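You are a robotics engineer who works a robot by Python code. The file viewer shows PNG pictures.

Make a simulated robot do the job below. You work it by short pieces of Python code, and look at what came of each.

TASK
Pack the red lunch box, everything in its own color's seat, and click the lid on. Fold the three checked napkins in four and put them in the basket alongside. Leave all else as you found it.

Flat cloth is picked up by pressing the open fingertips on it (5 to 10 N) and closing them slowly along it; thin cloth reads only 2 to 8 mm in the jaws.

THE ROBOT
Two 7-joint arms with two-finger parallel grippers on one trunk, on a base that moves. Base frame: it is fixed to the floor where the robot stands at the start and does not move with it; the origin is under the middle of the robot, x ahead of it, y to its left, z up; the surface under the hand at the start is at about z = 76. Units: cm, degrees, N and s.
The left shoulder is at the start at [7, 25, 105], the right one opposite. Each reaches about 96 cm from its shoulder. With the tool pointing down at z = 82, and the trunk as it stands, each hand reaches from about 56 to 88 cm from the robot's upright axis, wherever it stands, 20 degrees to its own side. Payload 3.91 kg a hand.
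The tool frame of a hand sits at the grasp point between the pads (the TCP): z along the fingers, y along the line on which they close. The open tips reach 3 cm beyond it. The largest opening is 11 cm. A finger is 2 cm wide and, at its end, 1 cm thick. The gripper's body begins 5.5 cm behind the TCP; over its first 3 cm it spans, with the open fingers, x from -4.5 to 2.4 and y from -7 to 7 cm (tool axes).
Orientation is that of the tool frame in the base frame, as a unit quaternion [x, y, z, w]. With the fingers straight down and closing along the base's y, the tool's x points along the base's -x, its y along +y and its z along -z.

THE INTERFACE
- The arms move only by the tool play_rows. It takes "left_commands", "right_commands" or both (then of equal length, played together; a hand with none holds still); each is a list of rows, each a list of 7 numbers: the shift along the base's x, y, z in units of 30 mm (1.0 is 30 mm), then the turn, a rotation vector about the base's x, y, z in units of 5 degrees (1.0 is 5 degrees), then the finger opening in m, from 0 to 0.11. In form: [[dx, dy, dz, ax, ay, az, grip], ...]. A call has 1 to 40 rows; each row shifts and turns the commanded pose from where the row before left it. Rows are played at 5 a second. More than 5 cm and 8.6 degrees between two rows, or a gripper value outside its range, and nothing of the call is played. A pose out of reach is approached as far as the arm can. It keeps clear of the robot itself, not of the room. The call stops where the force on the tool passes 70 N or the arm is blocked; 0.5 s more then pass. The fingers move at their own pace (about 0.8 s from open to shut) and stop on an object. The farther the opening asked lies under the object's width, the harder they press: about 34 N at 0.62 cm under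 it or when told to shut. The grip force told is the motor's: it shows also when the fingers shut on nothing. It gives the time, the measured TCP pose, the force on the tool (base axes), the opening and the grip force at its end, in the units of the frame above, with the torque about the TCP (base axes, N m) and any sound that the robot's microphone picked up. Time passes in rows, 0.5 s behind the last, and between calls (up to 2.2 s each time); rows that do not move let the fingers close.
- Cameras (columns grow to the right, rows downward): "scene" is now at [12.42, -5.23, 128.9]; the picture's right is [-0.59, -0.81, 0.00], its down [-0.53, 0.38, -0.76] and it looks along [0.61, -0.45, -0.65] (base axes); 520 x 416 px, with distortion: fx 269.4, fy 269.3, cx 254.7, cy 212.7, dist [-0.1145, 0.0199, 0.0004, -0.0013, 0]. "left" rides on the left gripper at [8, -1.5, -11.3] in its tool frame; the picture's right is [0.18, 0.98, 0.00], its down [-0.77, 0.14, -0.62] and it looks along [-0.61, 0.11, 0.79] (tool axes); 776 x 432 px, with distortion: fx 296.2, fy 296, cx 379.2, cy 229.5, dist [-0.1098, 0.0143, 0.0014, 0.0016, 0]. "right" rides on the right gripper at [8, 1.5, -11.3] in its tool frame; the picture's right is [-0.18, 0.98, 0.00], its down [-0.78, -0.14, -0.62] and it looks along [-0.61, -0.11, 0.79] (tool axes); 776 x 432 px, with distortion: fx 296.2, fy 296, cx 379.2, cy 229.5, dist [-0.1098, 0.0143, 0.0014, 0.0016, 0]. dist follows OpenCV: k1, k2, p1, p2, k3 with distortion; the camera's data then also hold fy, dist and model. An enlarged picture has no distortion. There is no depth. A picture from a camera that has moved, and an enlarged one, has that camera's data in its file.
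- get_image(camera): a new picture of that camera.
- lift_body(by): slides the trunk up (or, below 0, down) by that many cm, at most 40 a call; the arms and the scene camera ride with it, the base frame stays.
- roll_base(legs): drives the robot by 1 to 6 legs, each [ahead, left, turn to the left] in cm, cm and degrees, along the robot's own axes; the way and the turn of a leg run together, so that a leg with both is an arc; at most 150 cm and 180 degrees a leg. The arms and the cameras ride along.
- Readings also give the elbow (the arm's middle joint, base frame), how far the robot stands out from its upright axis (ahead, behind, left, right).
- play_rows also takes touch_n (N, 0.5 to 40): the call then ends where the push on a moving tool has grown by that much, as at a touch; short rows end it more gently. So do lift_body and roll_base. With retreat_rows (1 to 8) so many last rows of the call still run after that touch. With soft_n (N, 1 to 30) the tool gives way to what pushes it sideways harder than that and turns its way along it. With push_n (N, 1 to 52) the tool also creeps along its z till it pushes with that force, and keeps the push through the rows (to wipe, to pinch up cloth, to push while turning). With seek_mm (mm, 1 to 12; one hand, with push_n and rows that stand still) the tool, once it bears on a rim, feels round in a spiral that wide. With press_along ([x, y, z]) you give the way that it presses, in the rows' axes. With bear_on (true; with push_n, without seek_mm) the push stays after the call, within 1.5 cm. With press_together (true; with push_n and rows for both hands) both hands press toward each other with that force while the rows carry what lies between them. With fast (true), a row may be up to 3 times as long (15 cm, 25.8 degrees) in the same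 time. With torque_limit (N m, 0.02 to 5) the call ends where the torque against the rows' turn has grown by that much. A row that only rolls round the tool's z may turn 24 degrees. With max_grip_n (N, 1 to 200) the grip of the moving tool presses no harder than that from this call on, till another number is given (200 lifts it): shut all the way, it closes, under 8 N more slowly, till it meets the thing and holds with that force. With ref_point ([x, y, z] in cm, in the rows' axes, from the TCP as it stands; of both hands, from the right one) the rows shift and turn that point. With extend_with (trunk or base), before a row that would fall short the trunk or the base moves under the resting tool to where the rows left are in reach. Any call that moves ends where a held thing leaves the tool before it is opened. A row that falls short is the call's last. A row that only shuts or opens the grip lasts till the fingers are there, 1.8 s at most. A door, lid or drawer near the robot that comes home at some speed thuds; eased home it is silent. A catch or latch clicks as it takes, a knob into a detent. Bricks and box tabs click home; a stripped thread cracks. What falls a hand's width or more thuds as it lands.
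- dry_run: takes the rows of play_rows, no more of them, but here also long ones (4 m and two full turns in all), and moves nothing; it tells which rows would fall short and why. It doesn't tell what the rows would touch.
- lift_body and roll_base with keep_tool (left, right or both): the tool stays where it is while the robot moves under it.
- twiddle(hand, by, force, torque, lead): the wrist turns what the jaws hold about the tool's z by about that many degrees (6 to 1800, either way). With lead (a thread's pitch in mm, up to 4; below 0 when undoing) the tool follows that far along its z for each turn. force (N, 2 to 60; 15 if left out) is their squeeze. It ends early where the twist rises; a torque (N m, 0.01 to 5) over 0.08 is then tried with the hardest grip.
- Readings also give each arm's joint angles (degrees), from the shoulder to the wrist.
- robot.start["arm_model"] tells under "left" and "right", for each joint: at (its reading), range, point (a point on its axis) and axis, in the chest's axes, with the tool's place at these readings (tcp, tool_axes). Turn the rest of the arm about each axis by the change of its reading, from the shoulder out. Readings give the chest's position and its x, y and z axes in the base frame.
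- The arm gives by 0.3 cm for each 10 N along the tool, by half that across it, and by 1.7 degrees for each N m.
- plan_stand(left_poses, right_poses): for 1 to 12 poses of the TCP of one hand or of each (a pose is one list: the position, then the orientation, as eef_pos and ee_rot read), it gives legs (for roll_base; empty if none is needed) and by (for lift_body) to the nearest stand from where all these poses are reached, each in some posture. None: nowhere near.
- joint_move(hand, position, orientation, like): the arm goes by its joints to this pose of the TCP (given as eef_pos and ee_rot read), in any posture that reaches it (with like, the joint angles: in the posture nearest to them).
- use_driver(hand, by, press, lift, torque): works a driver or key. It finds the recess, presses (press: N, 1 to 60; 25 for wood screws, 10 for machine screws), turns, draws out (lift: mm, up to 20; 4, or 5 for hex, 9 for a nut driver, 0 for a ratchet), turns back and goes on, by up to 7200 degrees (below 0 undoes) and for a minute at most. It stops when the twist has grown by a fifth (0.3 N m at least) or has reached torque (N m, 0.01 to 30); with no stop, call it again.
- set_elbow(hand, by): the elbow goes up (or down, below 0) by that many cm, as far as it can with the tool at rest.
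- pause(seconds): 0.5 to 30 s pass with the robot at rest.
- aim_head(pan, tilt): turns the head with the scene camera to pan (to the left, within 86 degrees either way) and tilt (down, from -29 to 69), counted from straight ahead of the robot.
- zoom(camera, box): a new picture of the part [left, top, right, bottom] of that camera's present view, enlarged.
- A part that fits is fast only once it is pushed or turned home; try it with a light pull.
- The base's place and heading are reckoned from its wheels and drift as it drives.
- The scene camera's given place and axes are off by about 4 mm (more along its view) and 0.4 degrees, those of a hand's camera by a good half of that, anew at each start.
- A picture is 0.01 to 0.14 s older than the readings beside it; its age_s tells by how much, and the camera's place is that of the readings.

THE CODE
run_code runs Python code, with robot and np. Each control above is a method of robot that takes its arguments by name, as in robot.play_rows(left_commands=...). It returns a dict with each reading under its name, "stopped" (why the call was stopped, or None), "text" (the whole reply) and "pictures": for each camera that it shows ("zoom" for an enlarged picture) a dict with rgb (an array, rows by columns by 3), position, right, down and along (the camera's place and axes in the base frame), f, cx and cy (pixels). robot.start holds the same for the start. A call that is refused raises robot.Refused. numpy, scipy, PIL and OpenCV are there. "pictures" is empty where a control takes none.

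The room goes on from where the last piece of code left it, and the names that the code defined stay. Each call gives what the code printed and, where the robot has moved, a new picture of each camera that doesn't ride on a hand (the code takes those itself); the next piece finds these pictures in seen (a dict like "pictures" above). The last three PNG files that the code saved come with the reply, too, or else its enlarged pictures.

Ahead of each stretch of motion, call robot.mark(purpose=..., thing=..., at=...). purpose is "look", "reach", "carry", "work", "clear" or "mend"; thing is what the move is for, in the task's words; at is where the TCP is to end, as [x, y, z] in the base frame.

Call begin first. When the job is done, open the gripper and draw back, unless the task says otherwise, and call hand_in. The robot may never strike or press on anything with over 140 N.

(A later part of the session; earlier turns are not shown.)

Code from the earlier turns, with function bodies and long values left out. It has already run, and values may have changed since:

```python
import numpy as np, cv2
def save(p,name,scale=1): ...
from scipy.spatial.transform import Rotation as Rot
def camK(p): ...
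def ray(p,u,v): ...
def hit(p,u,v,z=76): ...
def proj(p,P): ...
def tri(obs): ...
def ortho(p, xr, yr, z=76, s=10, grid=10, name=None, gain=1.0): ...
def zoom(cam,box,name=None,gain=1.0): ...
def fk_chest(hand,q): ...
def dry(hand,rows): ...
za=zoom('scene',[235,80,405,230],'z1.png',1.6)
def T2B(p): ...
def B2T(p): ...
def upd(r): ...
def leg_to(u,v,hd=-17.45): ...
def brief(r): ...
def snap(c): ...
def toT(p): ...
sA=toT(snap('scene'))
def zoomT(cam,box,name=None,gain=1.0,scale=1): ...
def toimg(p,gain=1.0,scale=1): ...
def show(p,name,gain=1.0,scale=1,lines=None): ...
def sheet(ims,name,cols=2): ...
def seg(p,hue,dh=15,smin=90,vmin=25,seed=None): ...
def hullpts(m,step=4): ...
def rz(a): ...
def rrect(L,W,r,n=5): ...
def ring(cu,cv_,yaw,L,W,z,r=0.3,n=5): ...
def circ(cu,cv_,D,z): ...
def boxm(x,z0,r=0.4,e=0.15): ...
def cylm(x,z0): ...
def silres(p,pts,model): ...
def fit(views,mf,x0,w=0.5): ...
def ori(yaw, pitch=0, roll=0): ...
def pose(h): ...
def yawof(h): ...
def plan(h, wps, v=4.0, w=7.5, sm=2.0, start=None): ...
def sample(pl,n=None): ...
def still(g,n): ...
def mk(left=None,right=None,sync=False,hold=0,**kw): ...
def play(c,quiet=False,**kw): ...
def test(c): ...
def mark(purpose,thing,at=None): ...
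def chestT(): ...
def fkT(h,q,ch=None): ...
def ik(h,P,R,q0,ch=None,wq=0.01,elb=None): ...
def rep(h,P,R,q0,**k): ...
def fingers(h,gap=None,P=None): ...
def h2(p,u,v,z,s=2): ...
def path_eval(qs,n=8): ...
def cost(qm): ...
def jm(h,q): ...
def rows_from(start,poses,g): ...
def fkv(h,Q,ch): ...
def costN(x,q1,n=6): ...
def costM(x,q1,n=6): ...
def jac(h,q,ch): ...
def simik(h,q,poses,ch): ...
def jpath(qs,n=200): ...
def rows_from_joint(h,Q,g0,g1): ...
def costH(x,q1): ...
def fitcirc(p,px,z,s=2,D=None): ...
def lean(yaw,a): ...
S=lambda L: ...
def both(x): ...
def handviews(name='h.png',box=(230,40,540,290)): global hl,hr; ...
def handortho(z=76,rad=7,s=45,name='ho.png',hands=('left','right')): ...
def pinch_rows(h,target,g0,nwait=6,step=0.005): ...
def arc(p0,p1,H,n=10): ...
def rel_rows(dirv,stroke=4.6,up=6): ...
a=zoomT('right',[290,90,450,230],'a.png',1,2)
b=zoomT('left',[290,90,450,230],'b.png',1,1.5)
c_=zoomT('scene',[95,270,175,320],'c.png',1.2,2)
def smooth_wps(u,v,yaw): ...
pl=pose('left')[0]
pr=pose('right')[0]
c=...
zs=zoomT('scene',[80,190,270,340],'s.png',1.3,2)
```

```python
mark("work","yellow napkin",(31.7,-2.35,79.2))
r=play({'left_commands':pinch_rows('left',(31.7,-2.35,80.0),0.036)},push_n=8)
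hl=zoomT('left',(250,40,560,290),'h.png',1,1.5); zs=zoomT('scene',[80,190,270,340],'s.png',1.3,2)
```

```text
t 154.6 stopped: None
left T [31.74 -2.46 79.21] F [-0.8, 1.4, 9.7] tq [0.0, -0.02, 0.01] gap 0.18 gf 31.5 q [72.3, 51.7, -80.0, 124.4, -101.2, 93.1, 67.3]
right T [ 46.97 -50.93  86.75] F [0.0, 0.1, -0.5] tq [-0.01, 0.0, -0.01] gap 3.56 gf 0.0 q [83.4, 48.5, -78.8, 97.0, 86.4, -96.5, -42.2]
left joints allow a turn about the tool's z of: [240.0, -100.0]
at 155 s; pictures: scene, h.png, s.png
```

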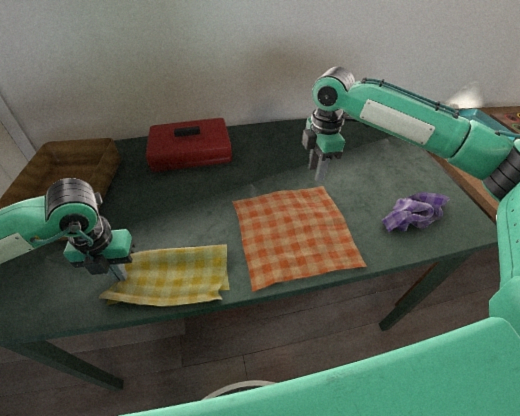

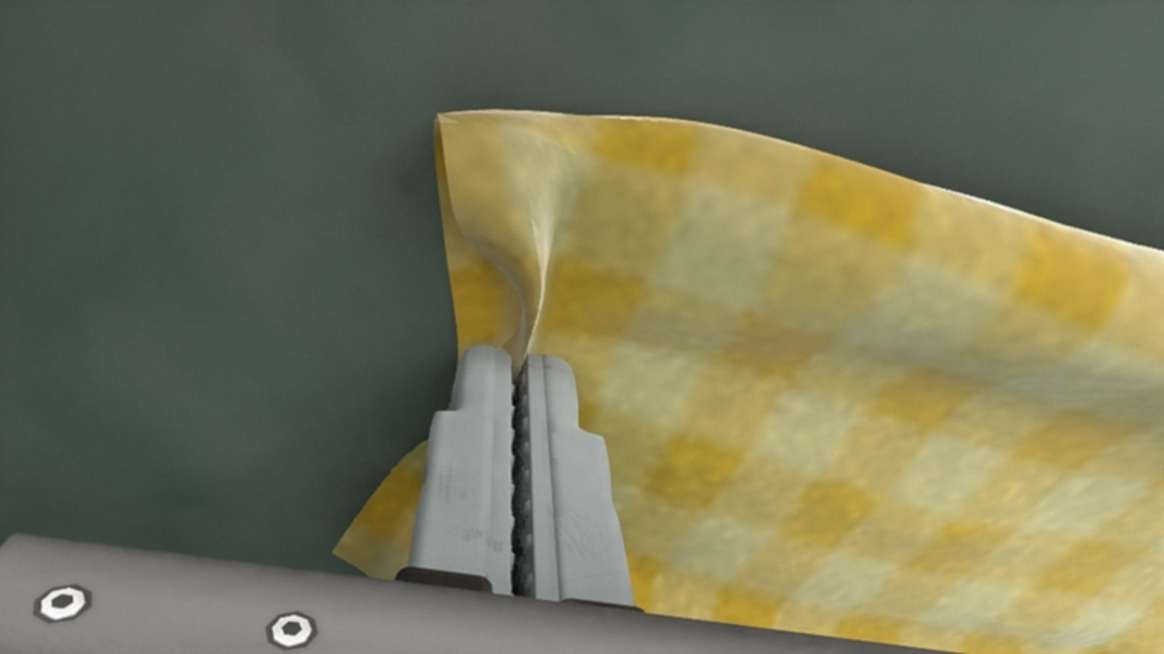

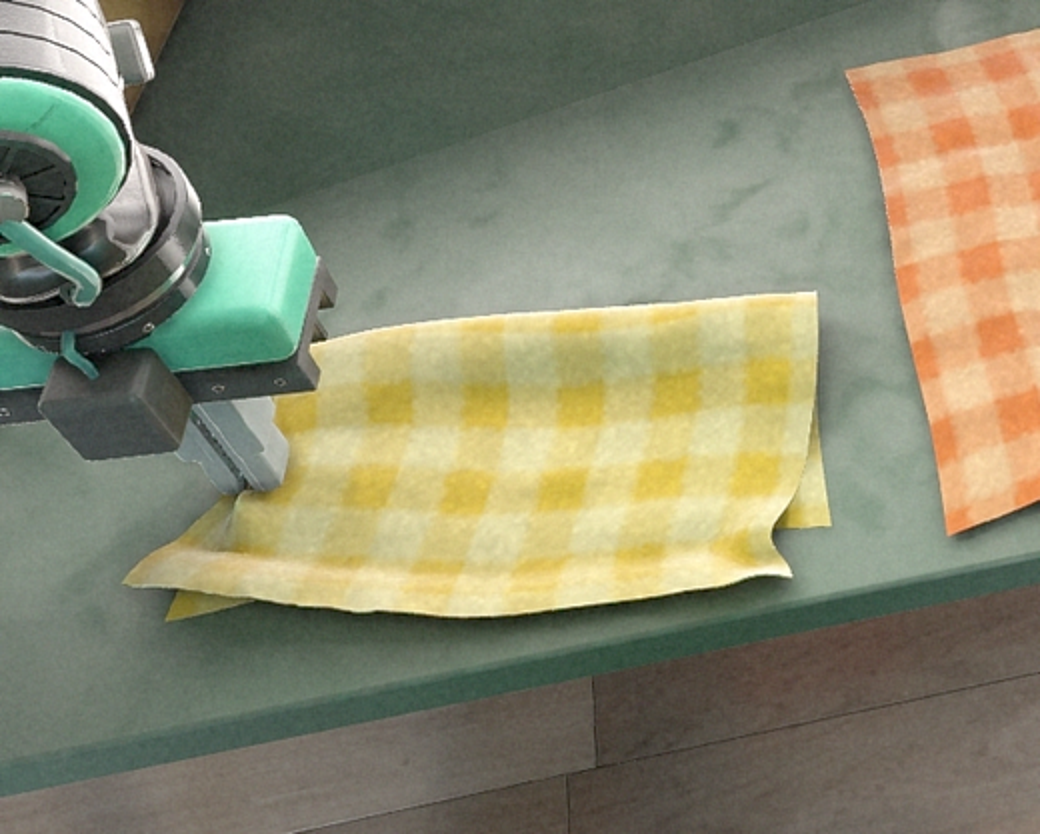

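```python
pY0=pose('left')[0].copy()
mark("work","yellow napkin",pY0+[-0.1,-1,4])
r=play(mk(left=[(pY0+[-0.03,-0.3,2.3],),(pY0+[-0.1,-1.2,4.3],)],v=1.8))
hl=zoomT('left',(200,0,600,290),'h.png',1,1.5); zs=zoomT('scene',[80,220,190,320],'s.png',1.3,2)
```

```text
t 156.8 stopped: None
left T [31.59 -3.47 83.11] F [0.2, 0.1, 0.0] tq [-0.03, 0.01, 0.0] gap 0.18 gf 30.7 q [75.6, 50.1, -77.3, 125.2, -96.4, 96.8, 69.6]
right T [ 47.01 -50.91  86.74] F [0.2, -0.1, -0.5] tq [0.02, 0.03, 0.0] gap 3.56 gf 0.1 q [83.4, 48.5, -78.8, 97.0, 86.5, -96.6, -42.2]
left joints allow a turn about the tool's z of: [240.0, -100.0]
at 157 s; pictures: scene, h.png, s.png
```

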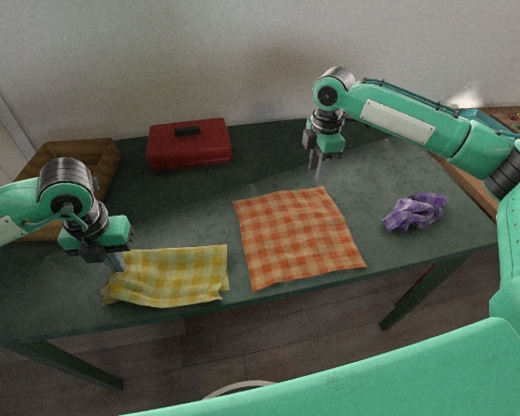

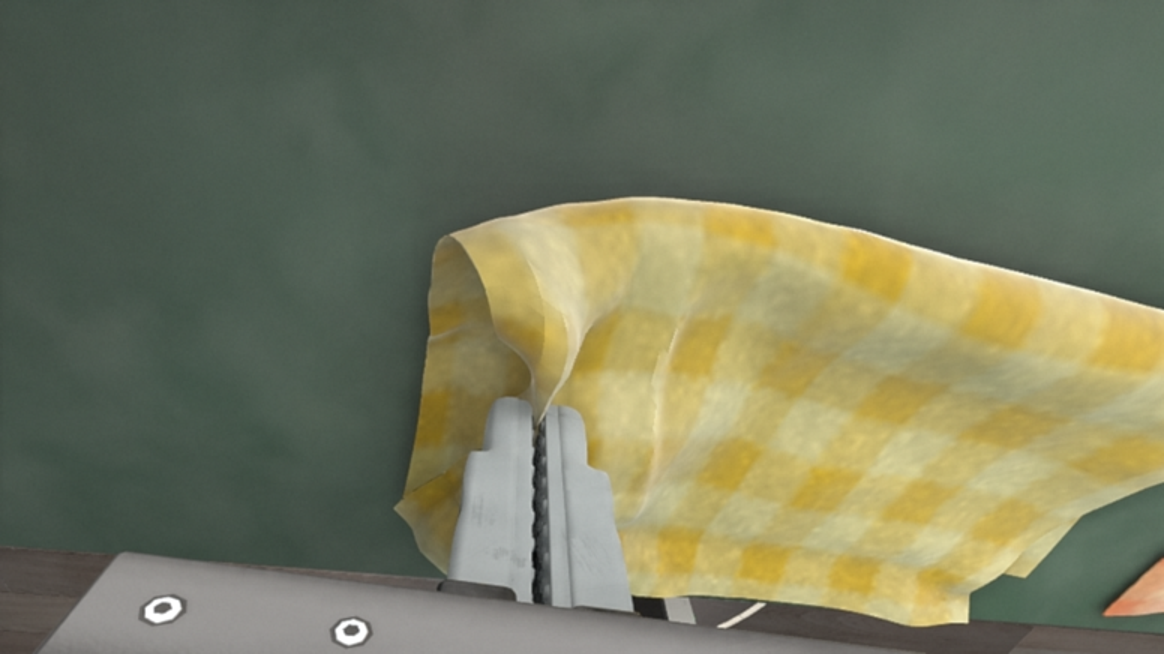

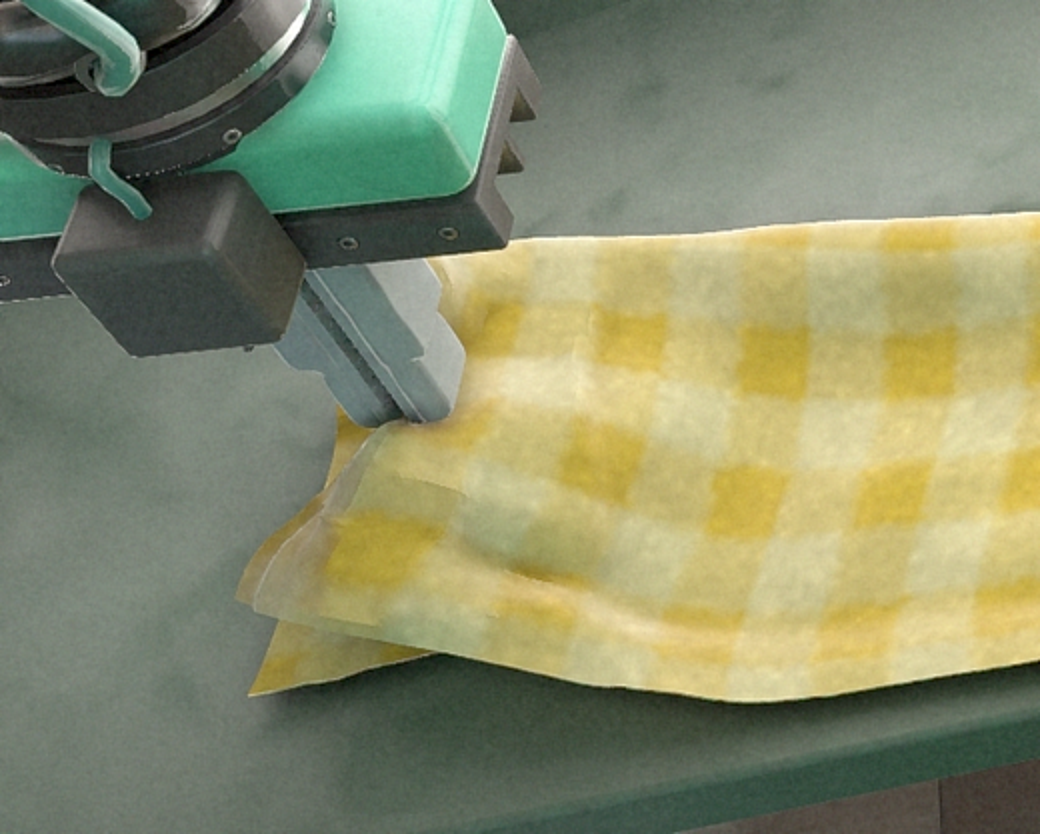

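```python
for u,v in[(432,290),(425,360),(415,430),(405,490)]: print('lower edge',h2(hl,u,v,76.1,1.5).round(2))
print('lower near-left corner',h2(zs,249,697,76.1).round(2),'top corner',h2(zs,237,598,78).round(2))
z2_=zoomT('scene',[80,190,270,340]); ortho(z2_,(18,44),(-32,6),z=76.2,s=30,grid=2,name='o.png',gain=1.2)
```

```text
lower edge [34.13 -0.15 76.1 ]
lower edge [31.89  0.08 76.1 ]
lower edge [29.27  0.46 76.1 ]
lower edge [26.63  0.89 76.1 ]
lower near-left corner [25.6   1.18 76.1 ] top corner [27.31  0.95 78.  ]
at 157 s; pictures: o.png
```

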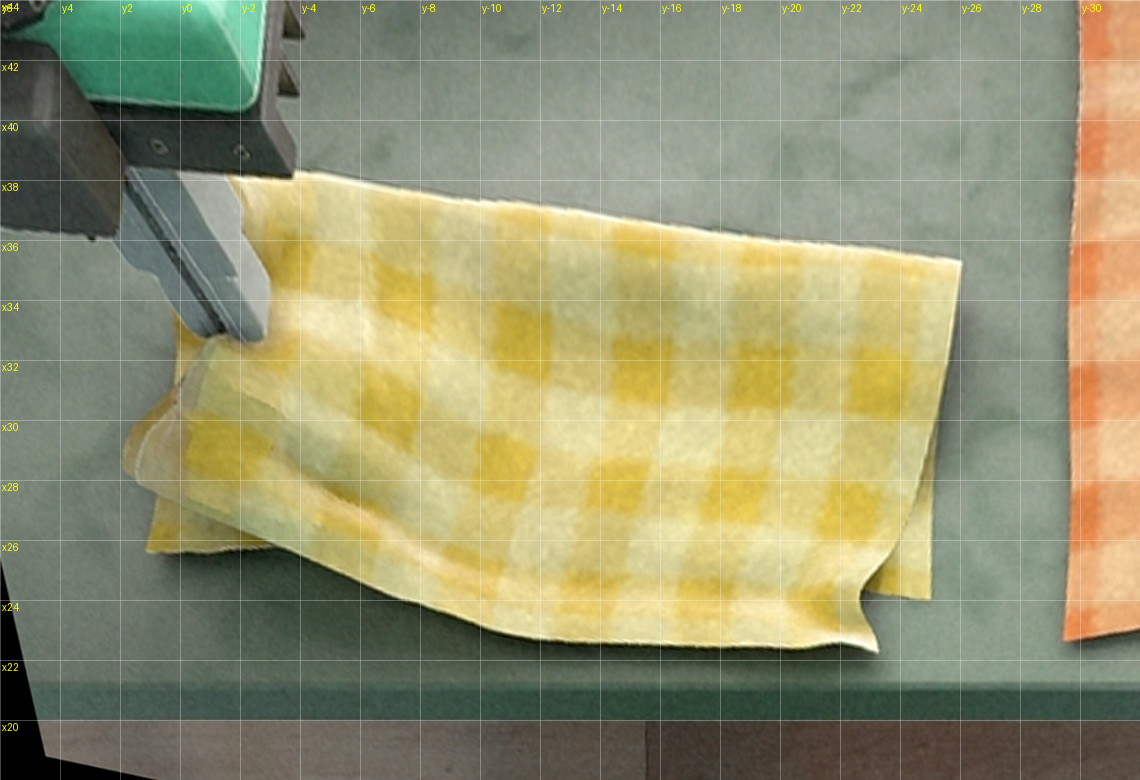

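```python
def tilt_about_x(R,deg): return R@Rot.from_euler('x',deg,degrees=True).as_matrix()
def outer_low(yaw,outdir,deg=1.0):
    # lean so that the finger on the side 'outdir' is the lower one
    R=ori(yaw); s=np.sign(R[:2,1]@np.array(outdir[:2])); return tilt_about_x(R,s*deg)
Rl=outer_low(174,(0,1),1.0); print('outer tip dz',(Rl@np.array([0,np.sign(Rl[1,1])*2.7,0]))[2])
mark("mend","yellow napkin",(32.9,-1.9,79.2))
c=mk(left=[((32.7,-4.2,81.5),Rl),((32.7,-4.2,80.0),None,None,1.0)],v=1.8)
r=play(c,quiet=True)
rows=[]
for k in range(4):
    d=T2B([0.06,0.575,0])/3; rows.append([float(d[0]),float(d[1]),0,0,0,0,0.012+0.0115*k])
r=play({'left_commands':rows+still(0.0465,1)},quiet=True)
r=play({'left_commands':still(0.0465,6)},push_n=8)
print('tq T',B2T(r['left_wrist_torque']).round(2),'F T',B2T(r['left_force']).round(1),pose('left')[1].round(3))
hl=zoomT('left',(250,40,560,290),'h.png',1,1.5); zs=zoomT('scene',[80,220,190,320],'s.png',1.3,2)
```

```text
outer tip dz -0.047121497380665484
t 161.4 stopped: None
left T [33.04 -1.99 79.12] F [-0.6, 0.8, 9.7] tq [-0.1, -0.05, 0.02] gap 4.63 gf 0.0 q [71.3, 52.3, -78.6, 122.6, -101.2, 91.7, 63.2]
right T [ 46.99 -50.93  86.73] F [0.4, -0.2, -0.1] tq [0.03, 0.05, 0.0] gap 3.56 gf 0.1 q [83.4, 48.5, -78.8, 97.0, 86.4, -96.5, -42.2]
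left joints allow a turn about the tool's z of: [230.0, -110.0]
tq T [-0.08 -0.08  0.02] F T [-0.8  0.6  9.7] [[ 0.995 -0.098  0.002]
 [-0.098 -0.995 -0.024]
 [ 0.005  0.024 -1.   ]]
at 161 s; pictures: scene, h.png, s.png
```

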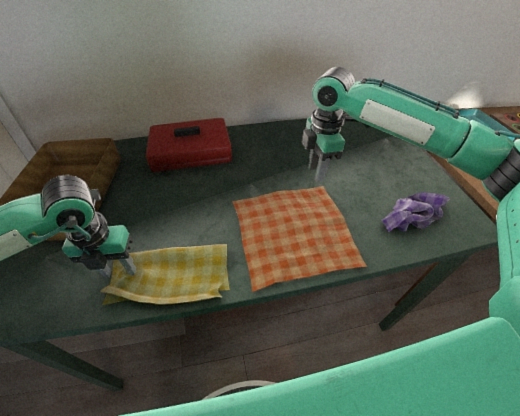

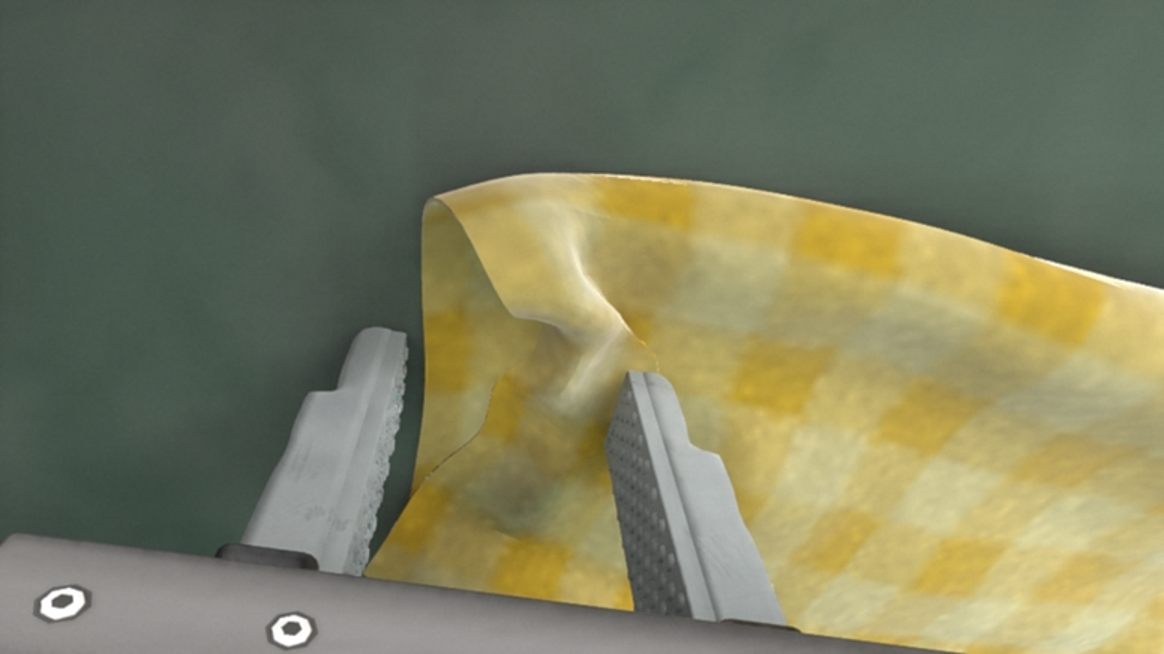

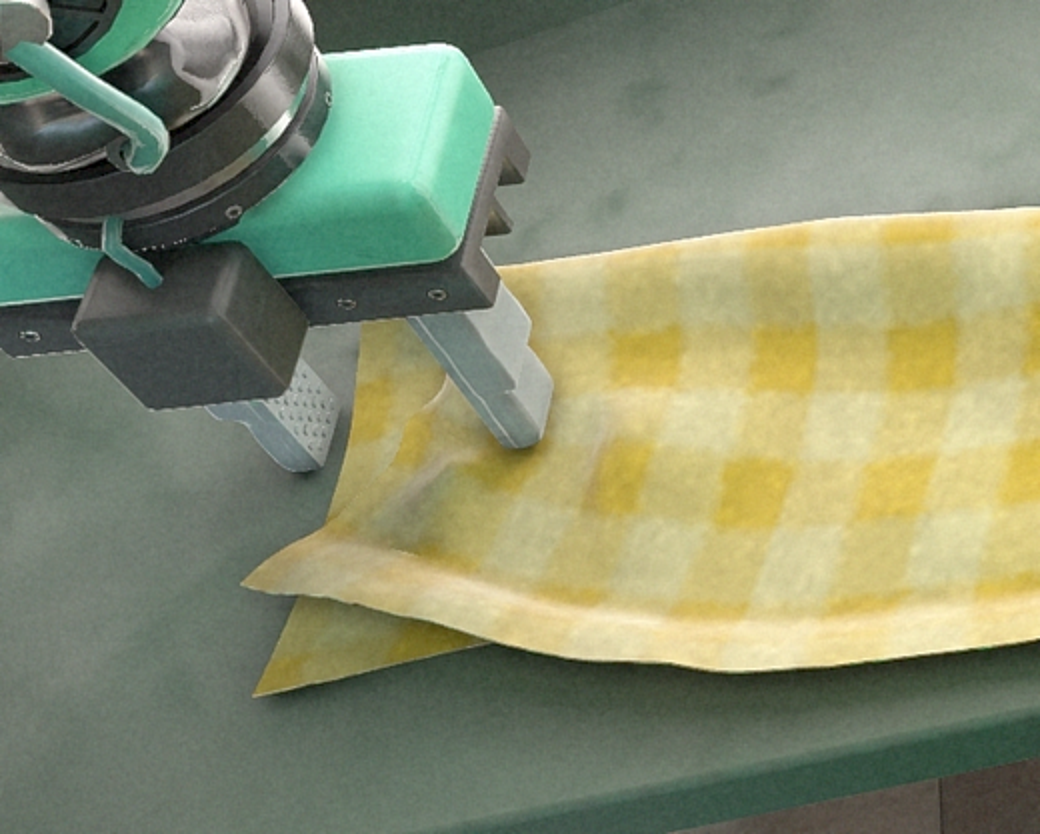

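```python
def scoop_rows(g0,indir,step=0.005,gend=0.003):
    d=np.array([indir[0],indir[1],0.]);d/=np.linalg.norm(d); rows=[]; g=g0
    while g-step>0.004:
        q=T2B(d*step*100/2)/3; g-=step; rows.append([float(q[0]),float(q[1]),0,0,0,0,float(g)])
    q=T2B(d*(g-gend)*100/2)/3; rows.append([float(q[0]),float(q[1]),0,0,0,0,0.0])
    return rows+still(0,2)
mark("work","yellow napkin",(32.8,-4.2,79.2))
r=play({'left_commands':scoop_rows(0.0465,(-0.098,-0.995))},push_n=8)
hl=zoomT('left',(250,40,560,290),'h.png',1,1.5); zs=zoomT('scene',[80,220,190,320],'s.png',1.3,2)
```

```text
t 163.8 stopped: None
left T [32.77 -4.1  79.19] F [0.8, 2.1, 7.5] tq [-0.01, 0.01, -0.01] gap 0.65 gf 12.2 q [71.4, 49.3, -78.7, 122.8, -101.8, 92.7, 66.2]
right T [ 47.   -50.92  86.73] F [0.1, -0.2, -0.3] tq [0.04, 0.01, 0.0] gap 3.56 gf 0.0 q [83.4, 48.5, -78.8, 97.0, 86.4, -96.6, -42.2]
left joints allow a turn about the tool's z of: [240.0, -110.0]
at 164 s; pictures: scene, h.png, s.png
```

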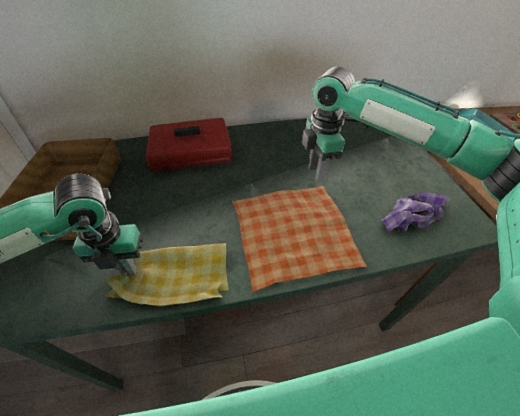

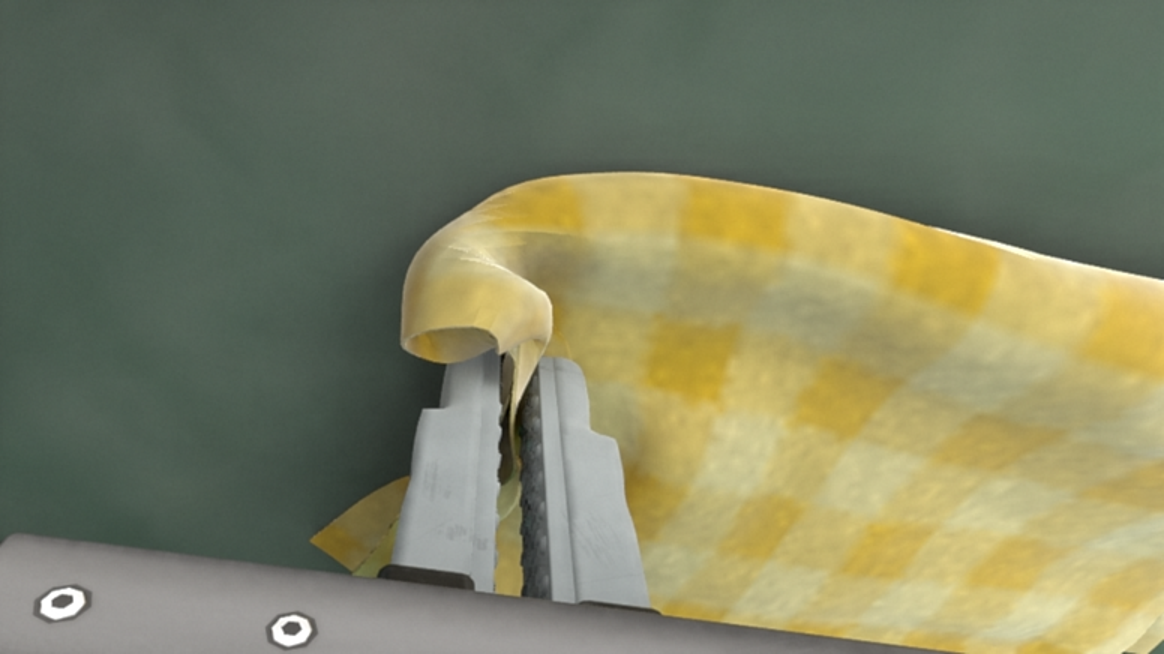

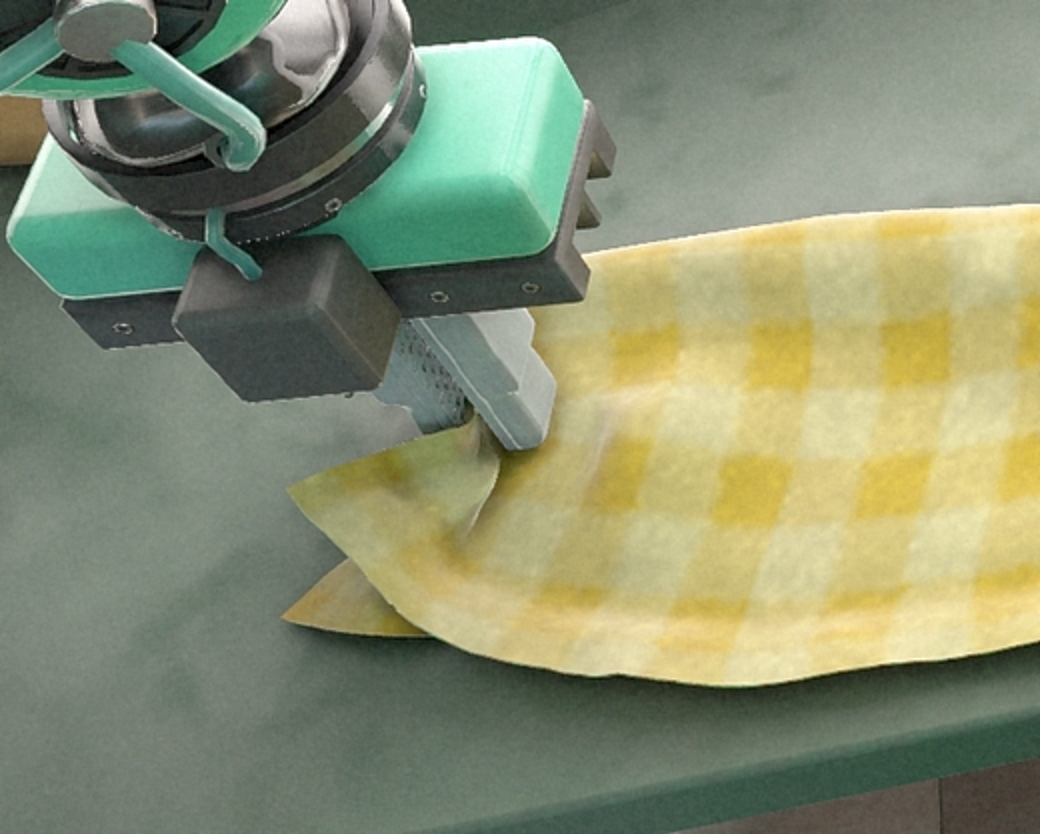

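```python
pl=pose('left')[0]; tl=np.array([30.7,-20.8,80.9])
wp=arc(pl,tl,6.8); wp[0]=(wp[0][0],None); wp[-1]=(wp[-1][0],173.5)
c=mk(left=wp,v=1.8); c['left_commands']=still(0,1)+c['left_commands']
mark("work","yellow napkin",tl)
if test(c): r=play(c)
hl=zoomT('left',(200,0,600,290),'h.png',1,1.5); zs=zoomT('scene',[140,220,260,320],'s.png',1.3,2)
hr=zoomT('right',(380,60,776,330),'r.png',1,1.5)
```

```text
17 rows: every row is in reach
t 168.1 stopped: None
left T [ 30.63 -20.87  80.55] F [-0.1, 0.2, 0.3] tq [-0.04, 0.0, 0.01] gap 0.26 gf 34.1 q [74.8, 23.5, -81.7, 116.4, -102.0, 98.2, 84.5]
right T [ 47.01 -51.    86.7 ] F [0.4, -0.1, -0.7] tq [0.01, 0.06, 0.0] gap 3.56 gf 0.1 q [83.4, 48.5, -78.8, 97.1, 86.5, -96.6, -42.2]
left joints allow a turn about the tool's z of: [250.0, -90.0]
at 168 s; pictures: scene, h.png, s.png, r.png
```

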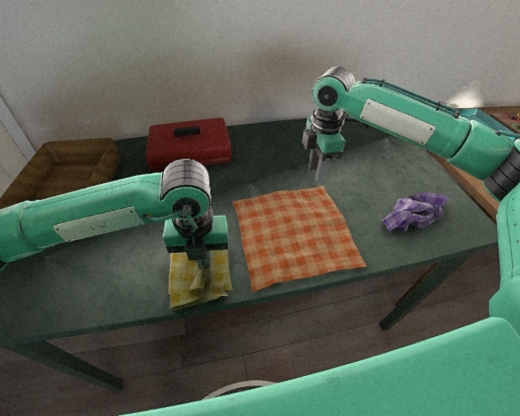

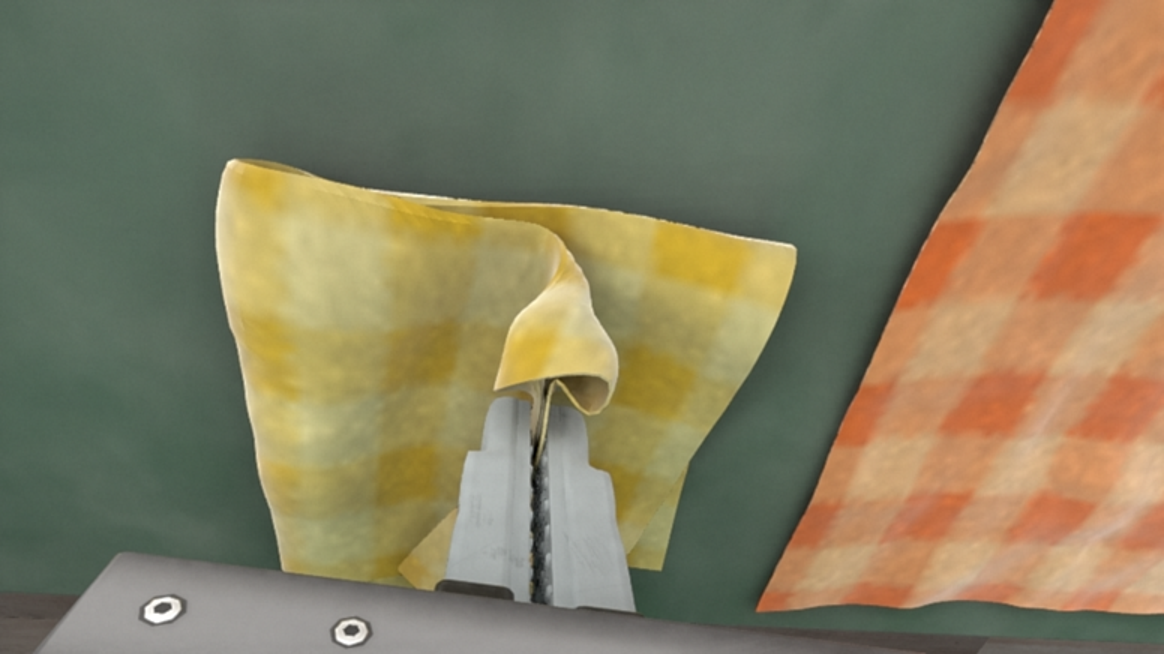

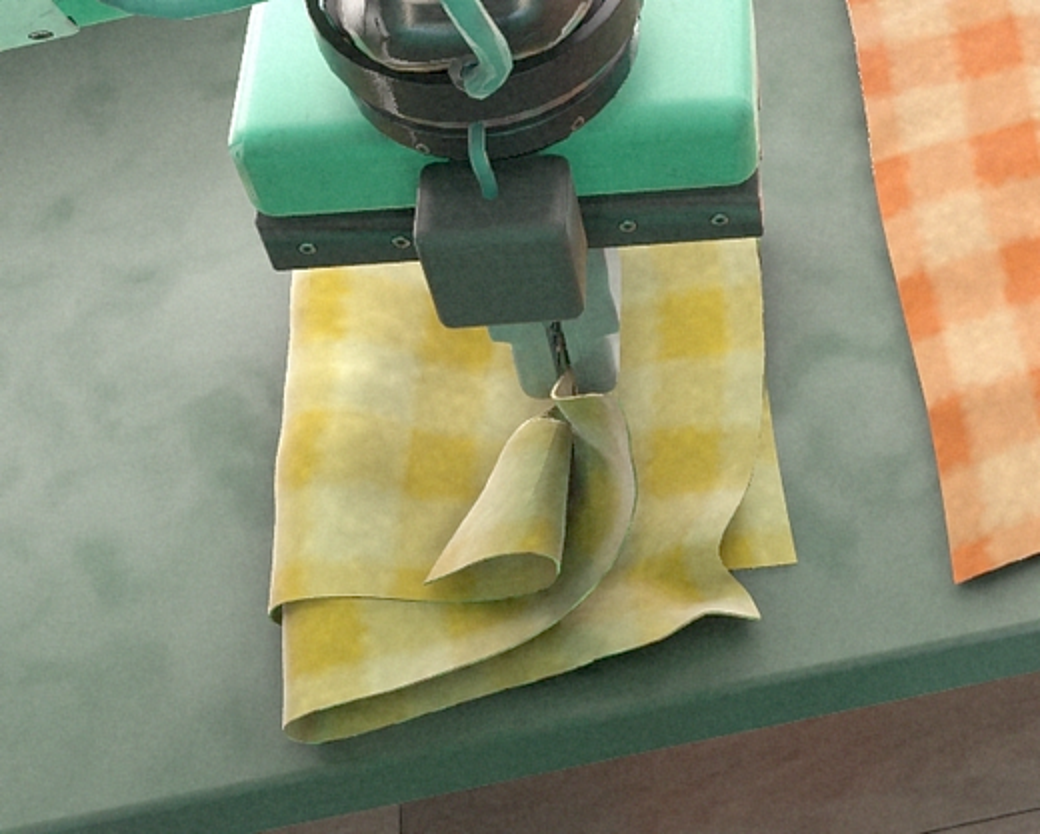

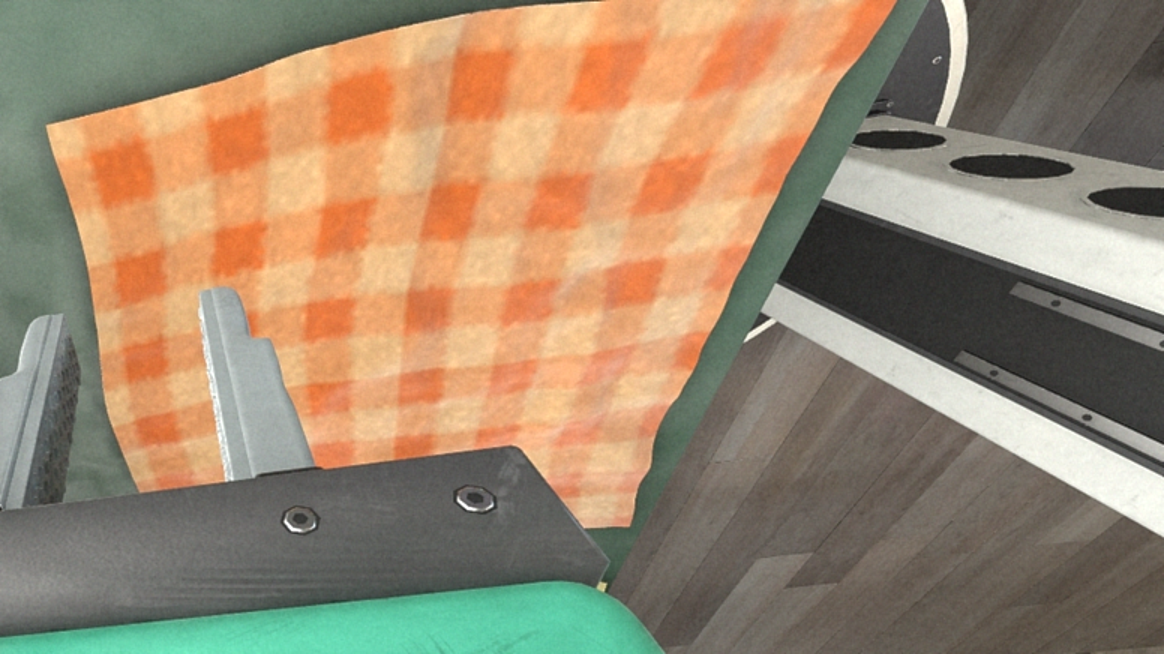

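```python
def stroke_rows(dirv,z_now,z_end=79.45,stroke=4.4):
    d=np.array([dirv[0],dirv[1],0.]);d/=np.linalg.norm(d); rows=still(0.014,1); dz=z_end-z_now
    for s,z,g in[(0.6,0,0.022),(0.9,0,0.028),(1.1,0.1*dz,0.028),(1.0,0.3*dz,0.028),(stroke-3.8,0.35*dz,0.028),(0.2,0.25*dz,0.028)]:
        q=T2B(d*s+[0,0,z])/3; rows.append([float(q[0]),float(q[1]),float(q[2]),0,0,0,g])
    return rows
mark("work","yellow napkin",pose('left')[0]+[-0.5,-4.4,-1.2])
r=play({'left_commands':stroke_rows((-0.11,-1),pose('left')[0][2],79.3)+still(0.028,3)})
p=pose('left')[0]
mark("clear","yellow napkin",p+[1,4,8])
r=play(mk(left=[(p+[0,0,4],None,None,2),(p+[1,4,8],None,0.045)],v=3))
hl=zoomT('left',(200,0,600,290),'h.png',1,1.5); zs=zoomT('scene',[140,220,260,320],'s.png',1.3,2)
```

```text
t 170.5 stopped: None
left T [ 30.19 -25.19  79.32] F [0.2, 0.8, 2.2] tq [0.01, -0.03, 0.01] gap 2.76 gf 0.3 q [74.6, 17.0, -83.8, 112.3, -103.2, 97.3, 87.0]
right T [ 47.01 -51.    86.7 ] F [0.4, 0.0, -0.8] tq [0.0, 0.05, 0.0] gap 3.56 gf 0.0 q [83.4, 48.5, -78.8, 97.1, 86.4, -96.6, -42.2]
left joints allow a turn about the tool's z of: [260.0, -90.0]
t 172.3 stopped: None
left T [ 31.2  -21.2   87.33] F [-0.2, 0.1, 0.0] tq [-0.03, -0.03, 0.0] gap 4.6 gf 0.1 q [83.9, 22.9, -80.3, 115.6, -92.0, 98.9, 85.4]
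right T [ 47.01 -51.    86.71] F [0.1, -0.2, -0.6] tq [0.03, 0.01, 0.0] gap 3.56 gf 0.1 q [83.5, 48.5, -78.7, 97.1, 86.5, -96.7, -42.2]
left joints allow a turn about the tool's z of: [250.0, -90.0]
at 172 s; pictures: scene, h.png, s.png
```

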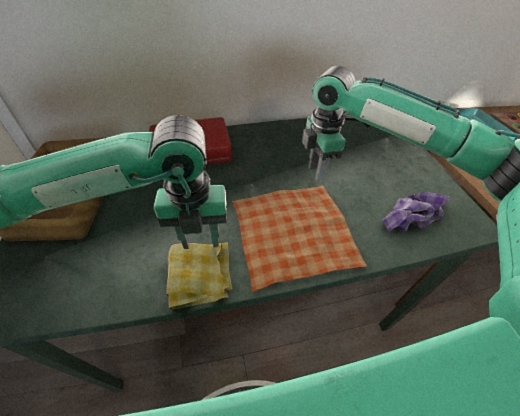

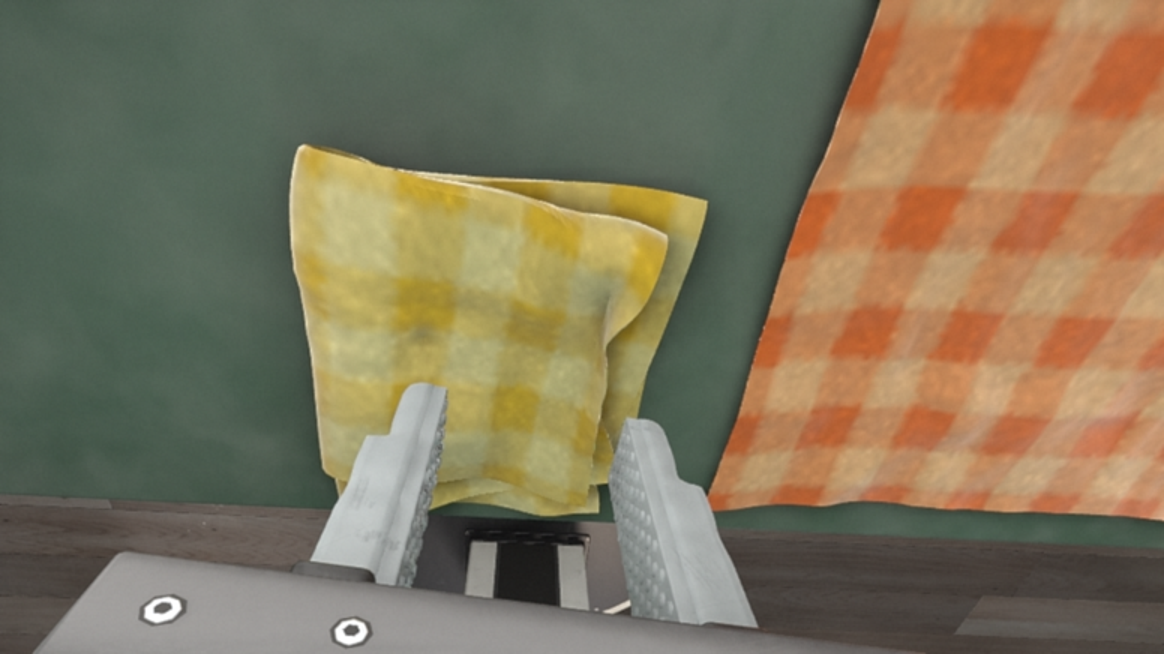

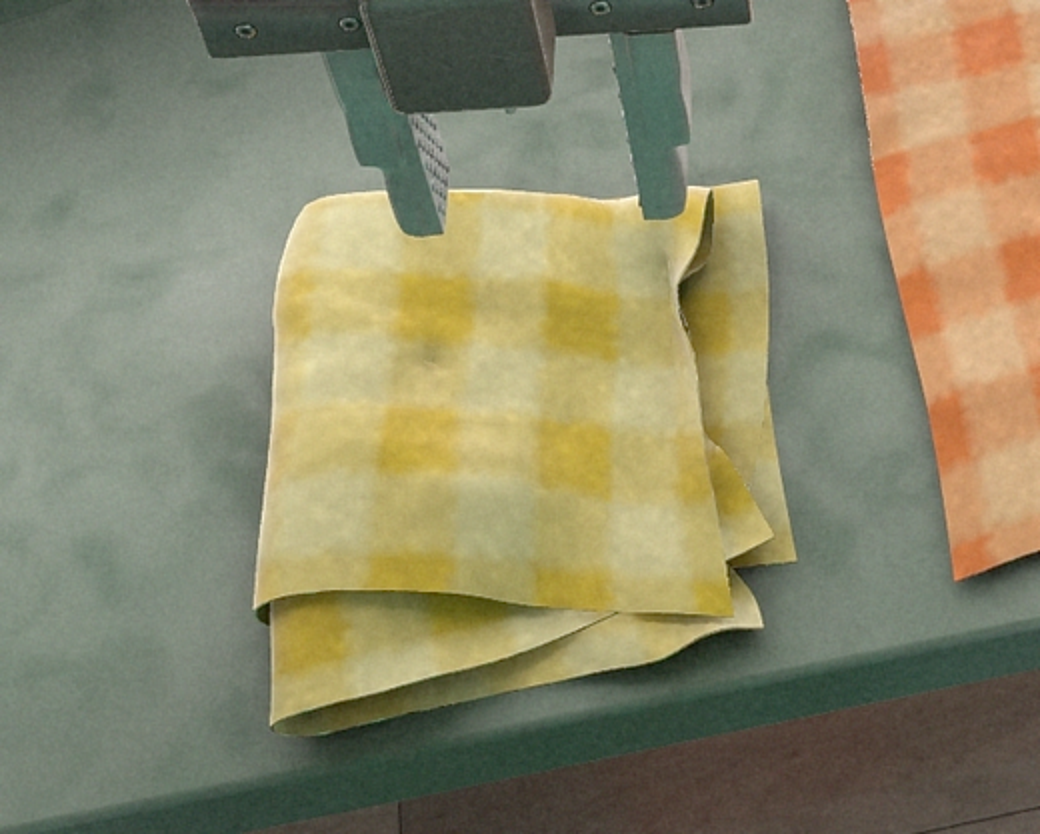

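```python
zK=zoomT('scene',[10,120,150,250],'k.png',1.6,2)
ortho(toT(snap('left')),(20,42),(-30,-6),z=76.6,s=35,grid=1,name='o.png')
ortho(sA,(40,88),(-2,36),z=83.8,s=20,grid=2,name='o2.png',gain=1.8)
```

```text
at 172 s; pictures: k.png, o.png, o2.png
```

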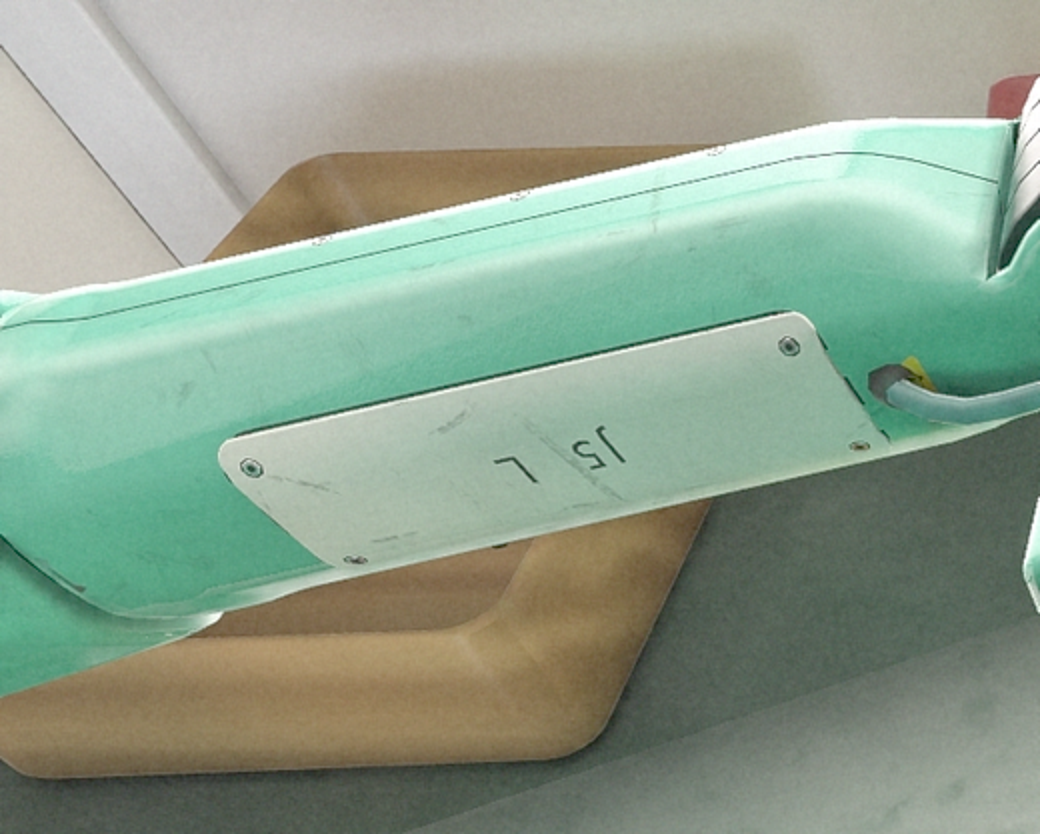

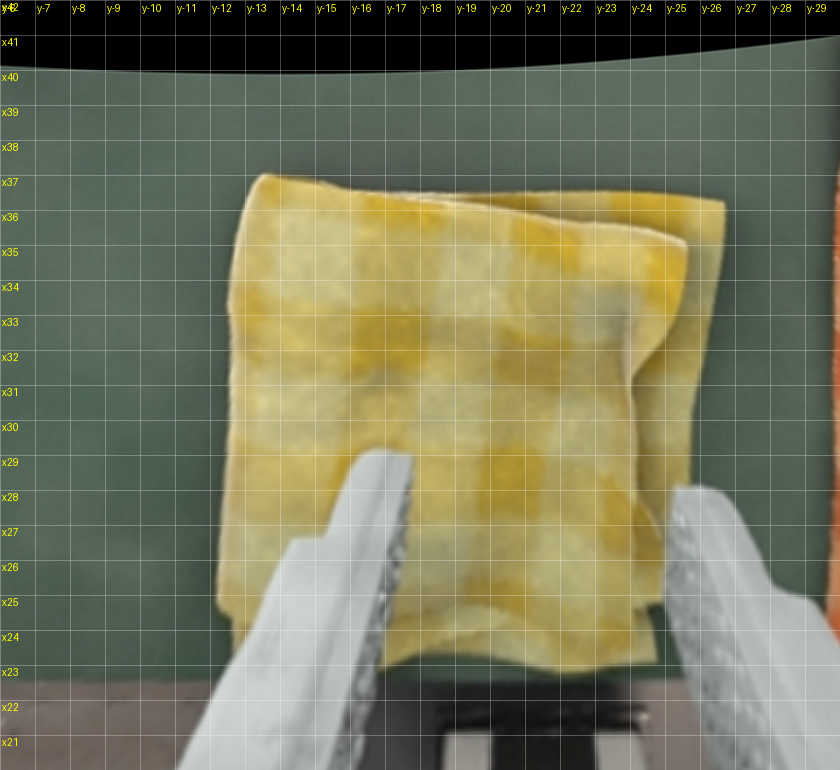

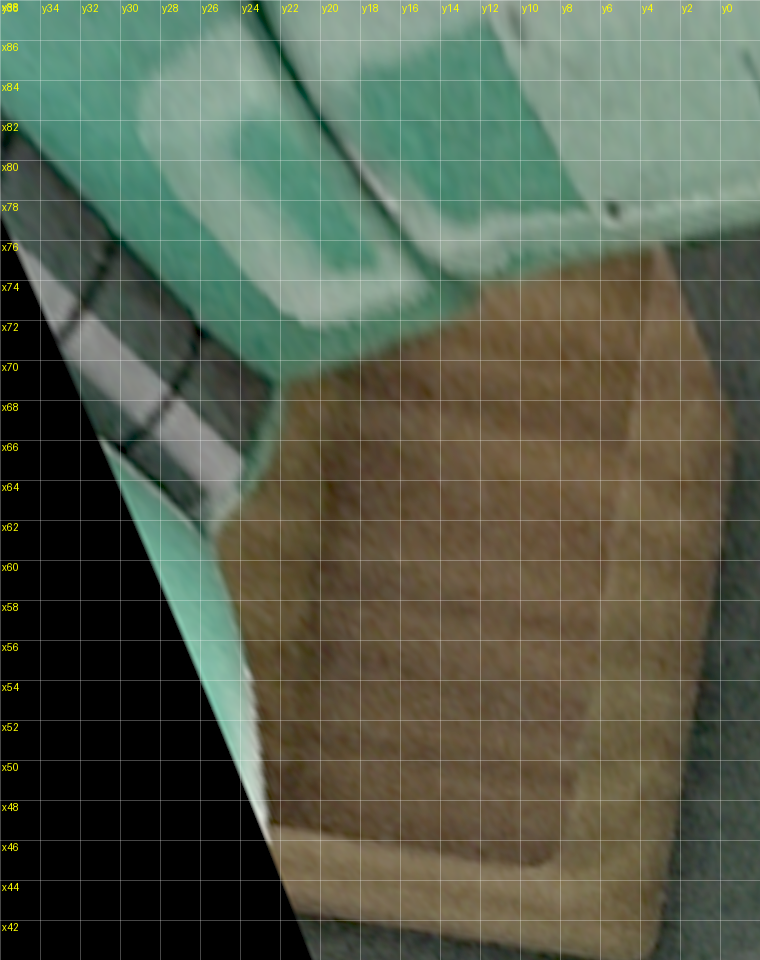

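```python
ortho(toT(za),(40,88),(-2,36),z=83.8,s=20,grid=2,name='o2.png',gain=1.5)
Rl=outer_low(177,(0,1),1.0)
mark("reach","yellow napkin",(30.2,-14.0,81.2))
r=play(mk(left=[((30.2,-14.1,84),Rl,0.04),((30.2,-14.0,81.4),None,None,2)],v=3.2))
ortho(toT(snap('left')),(20,42),(-30,-6),z=76.6,s=35,grid=1,name='o.png')
```

```text
t 173.9 stopped: None
left T [ 30.18 -13.93  81.38] F [0.0, 0.2, 0.2] tq [-0.03, 0.0, 0.02] gap 3.98 gf 0.0 q [77.6, 35.0, -83.1, 123.1, -98.9, 94.6, 84.1]
right T [ 47.02 -50.97  86.7 ] F [0.2, -0.3, -0.7] tq [0.04, 0.02, 0.0] gap 3.56 gf 0.1 q [83.5, 48.5, -78.7, 97.1, 86.5, -96.7, -42.2]
left joints allow a turn about the tool's z of: [250.0, -90.0]
at 174 s; pictures: scene, o2.png, o.png
```

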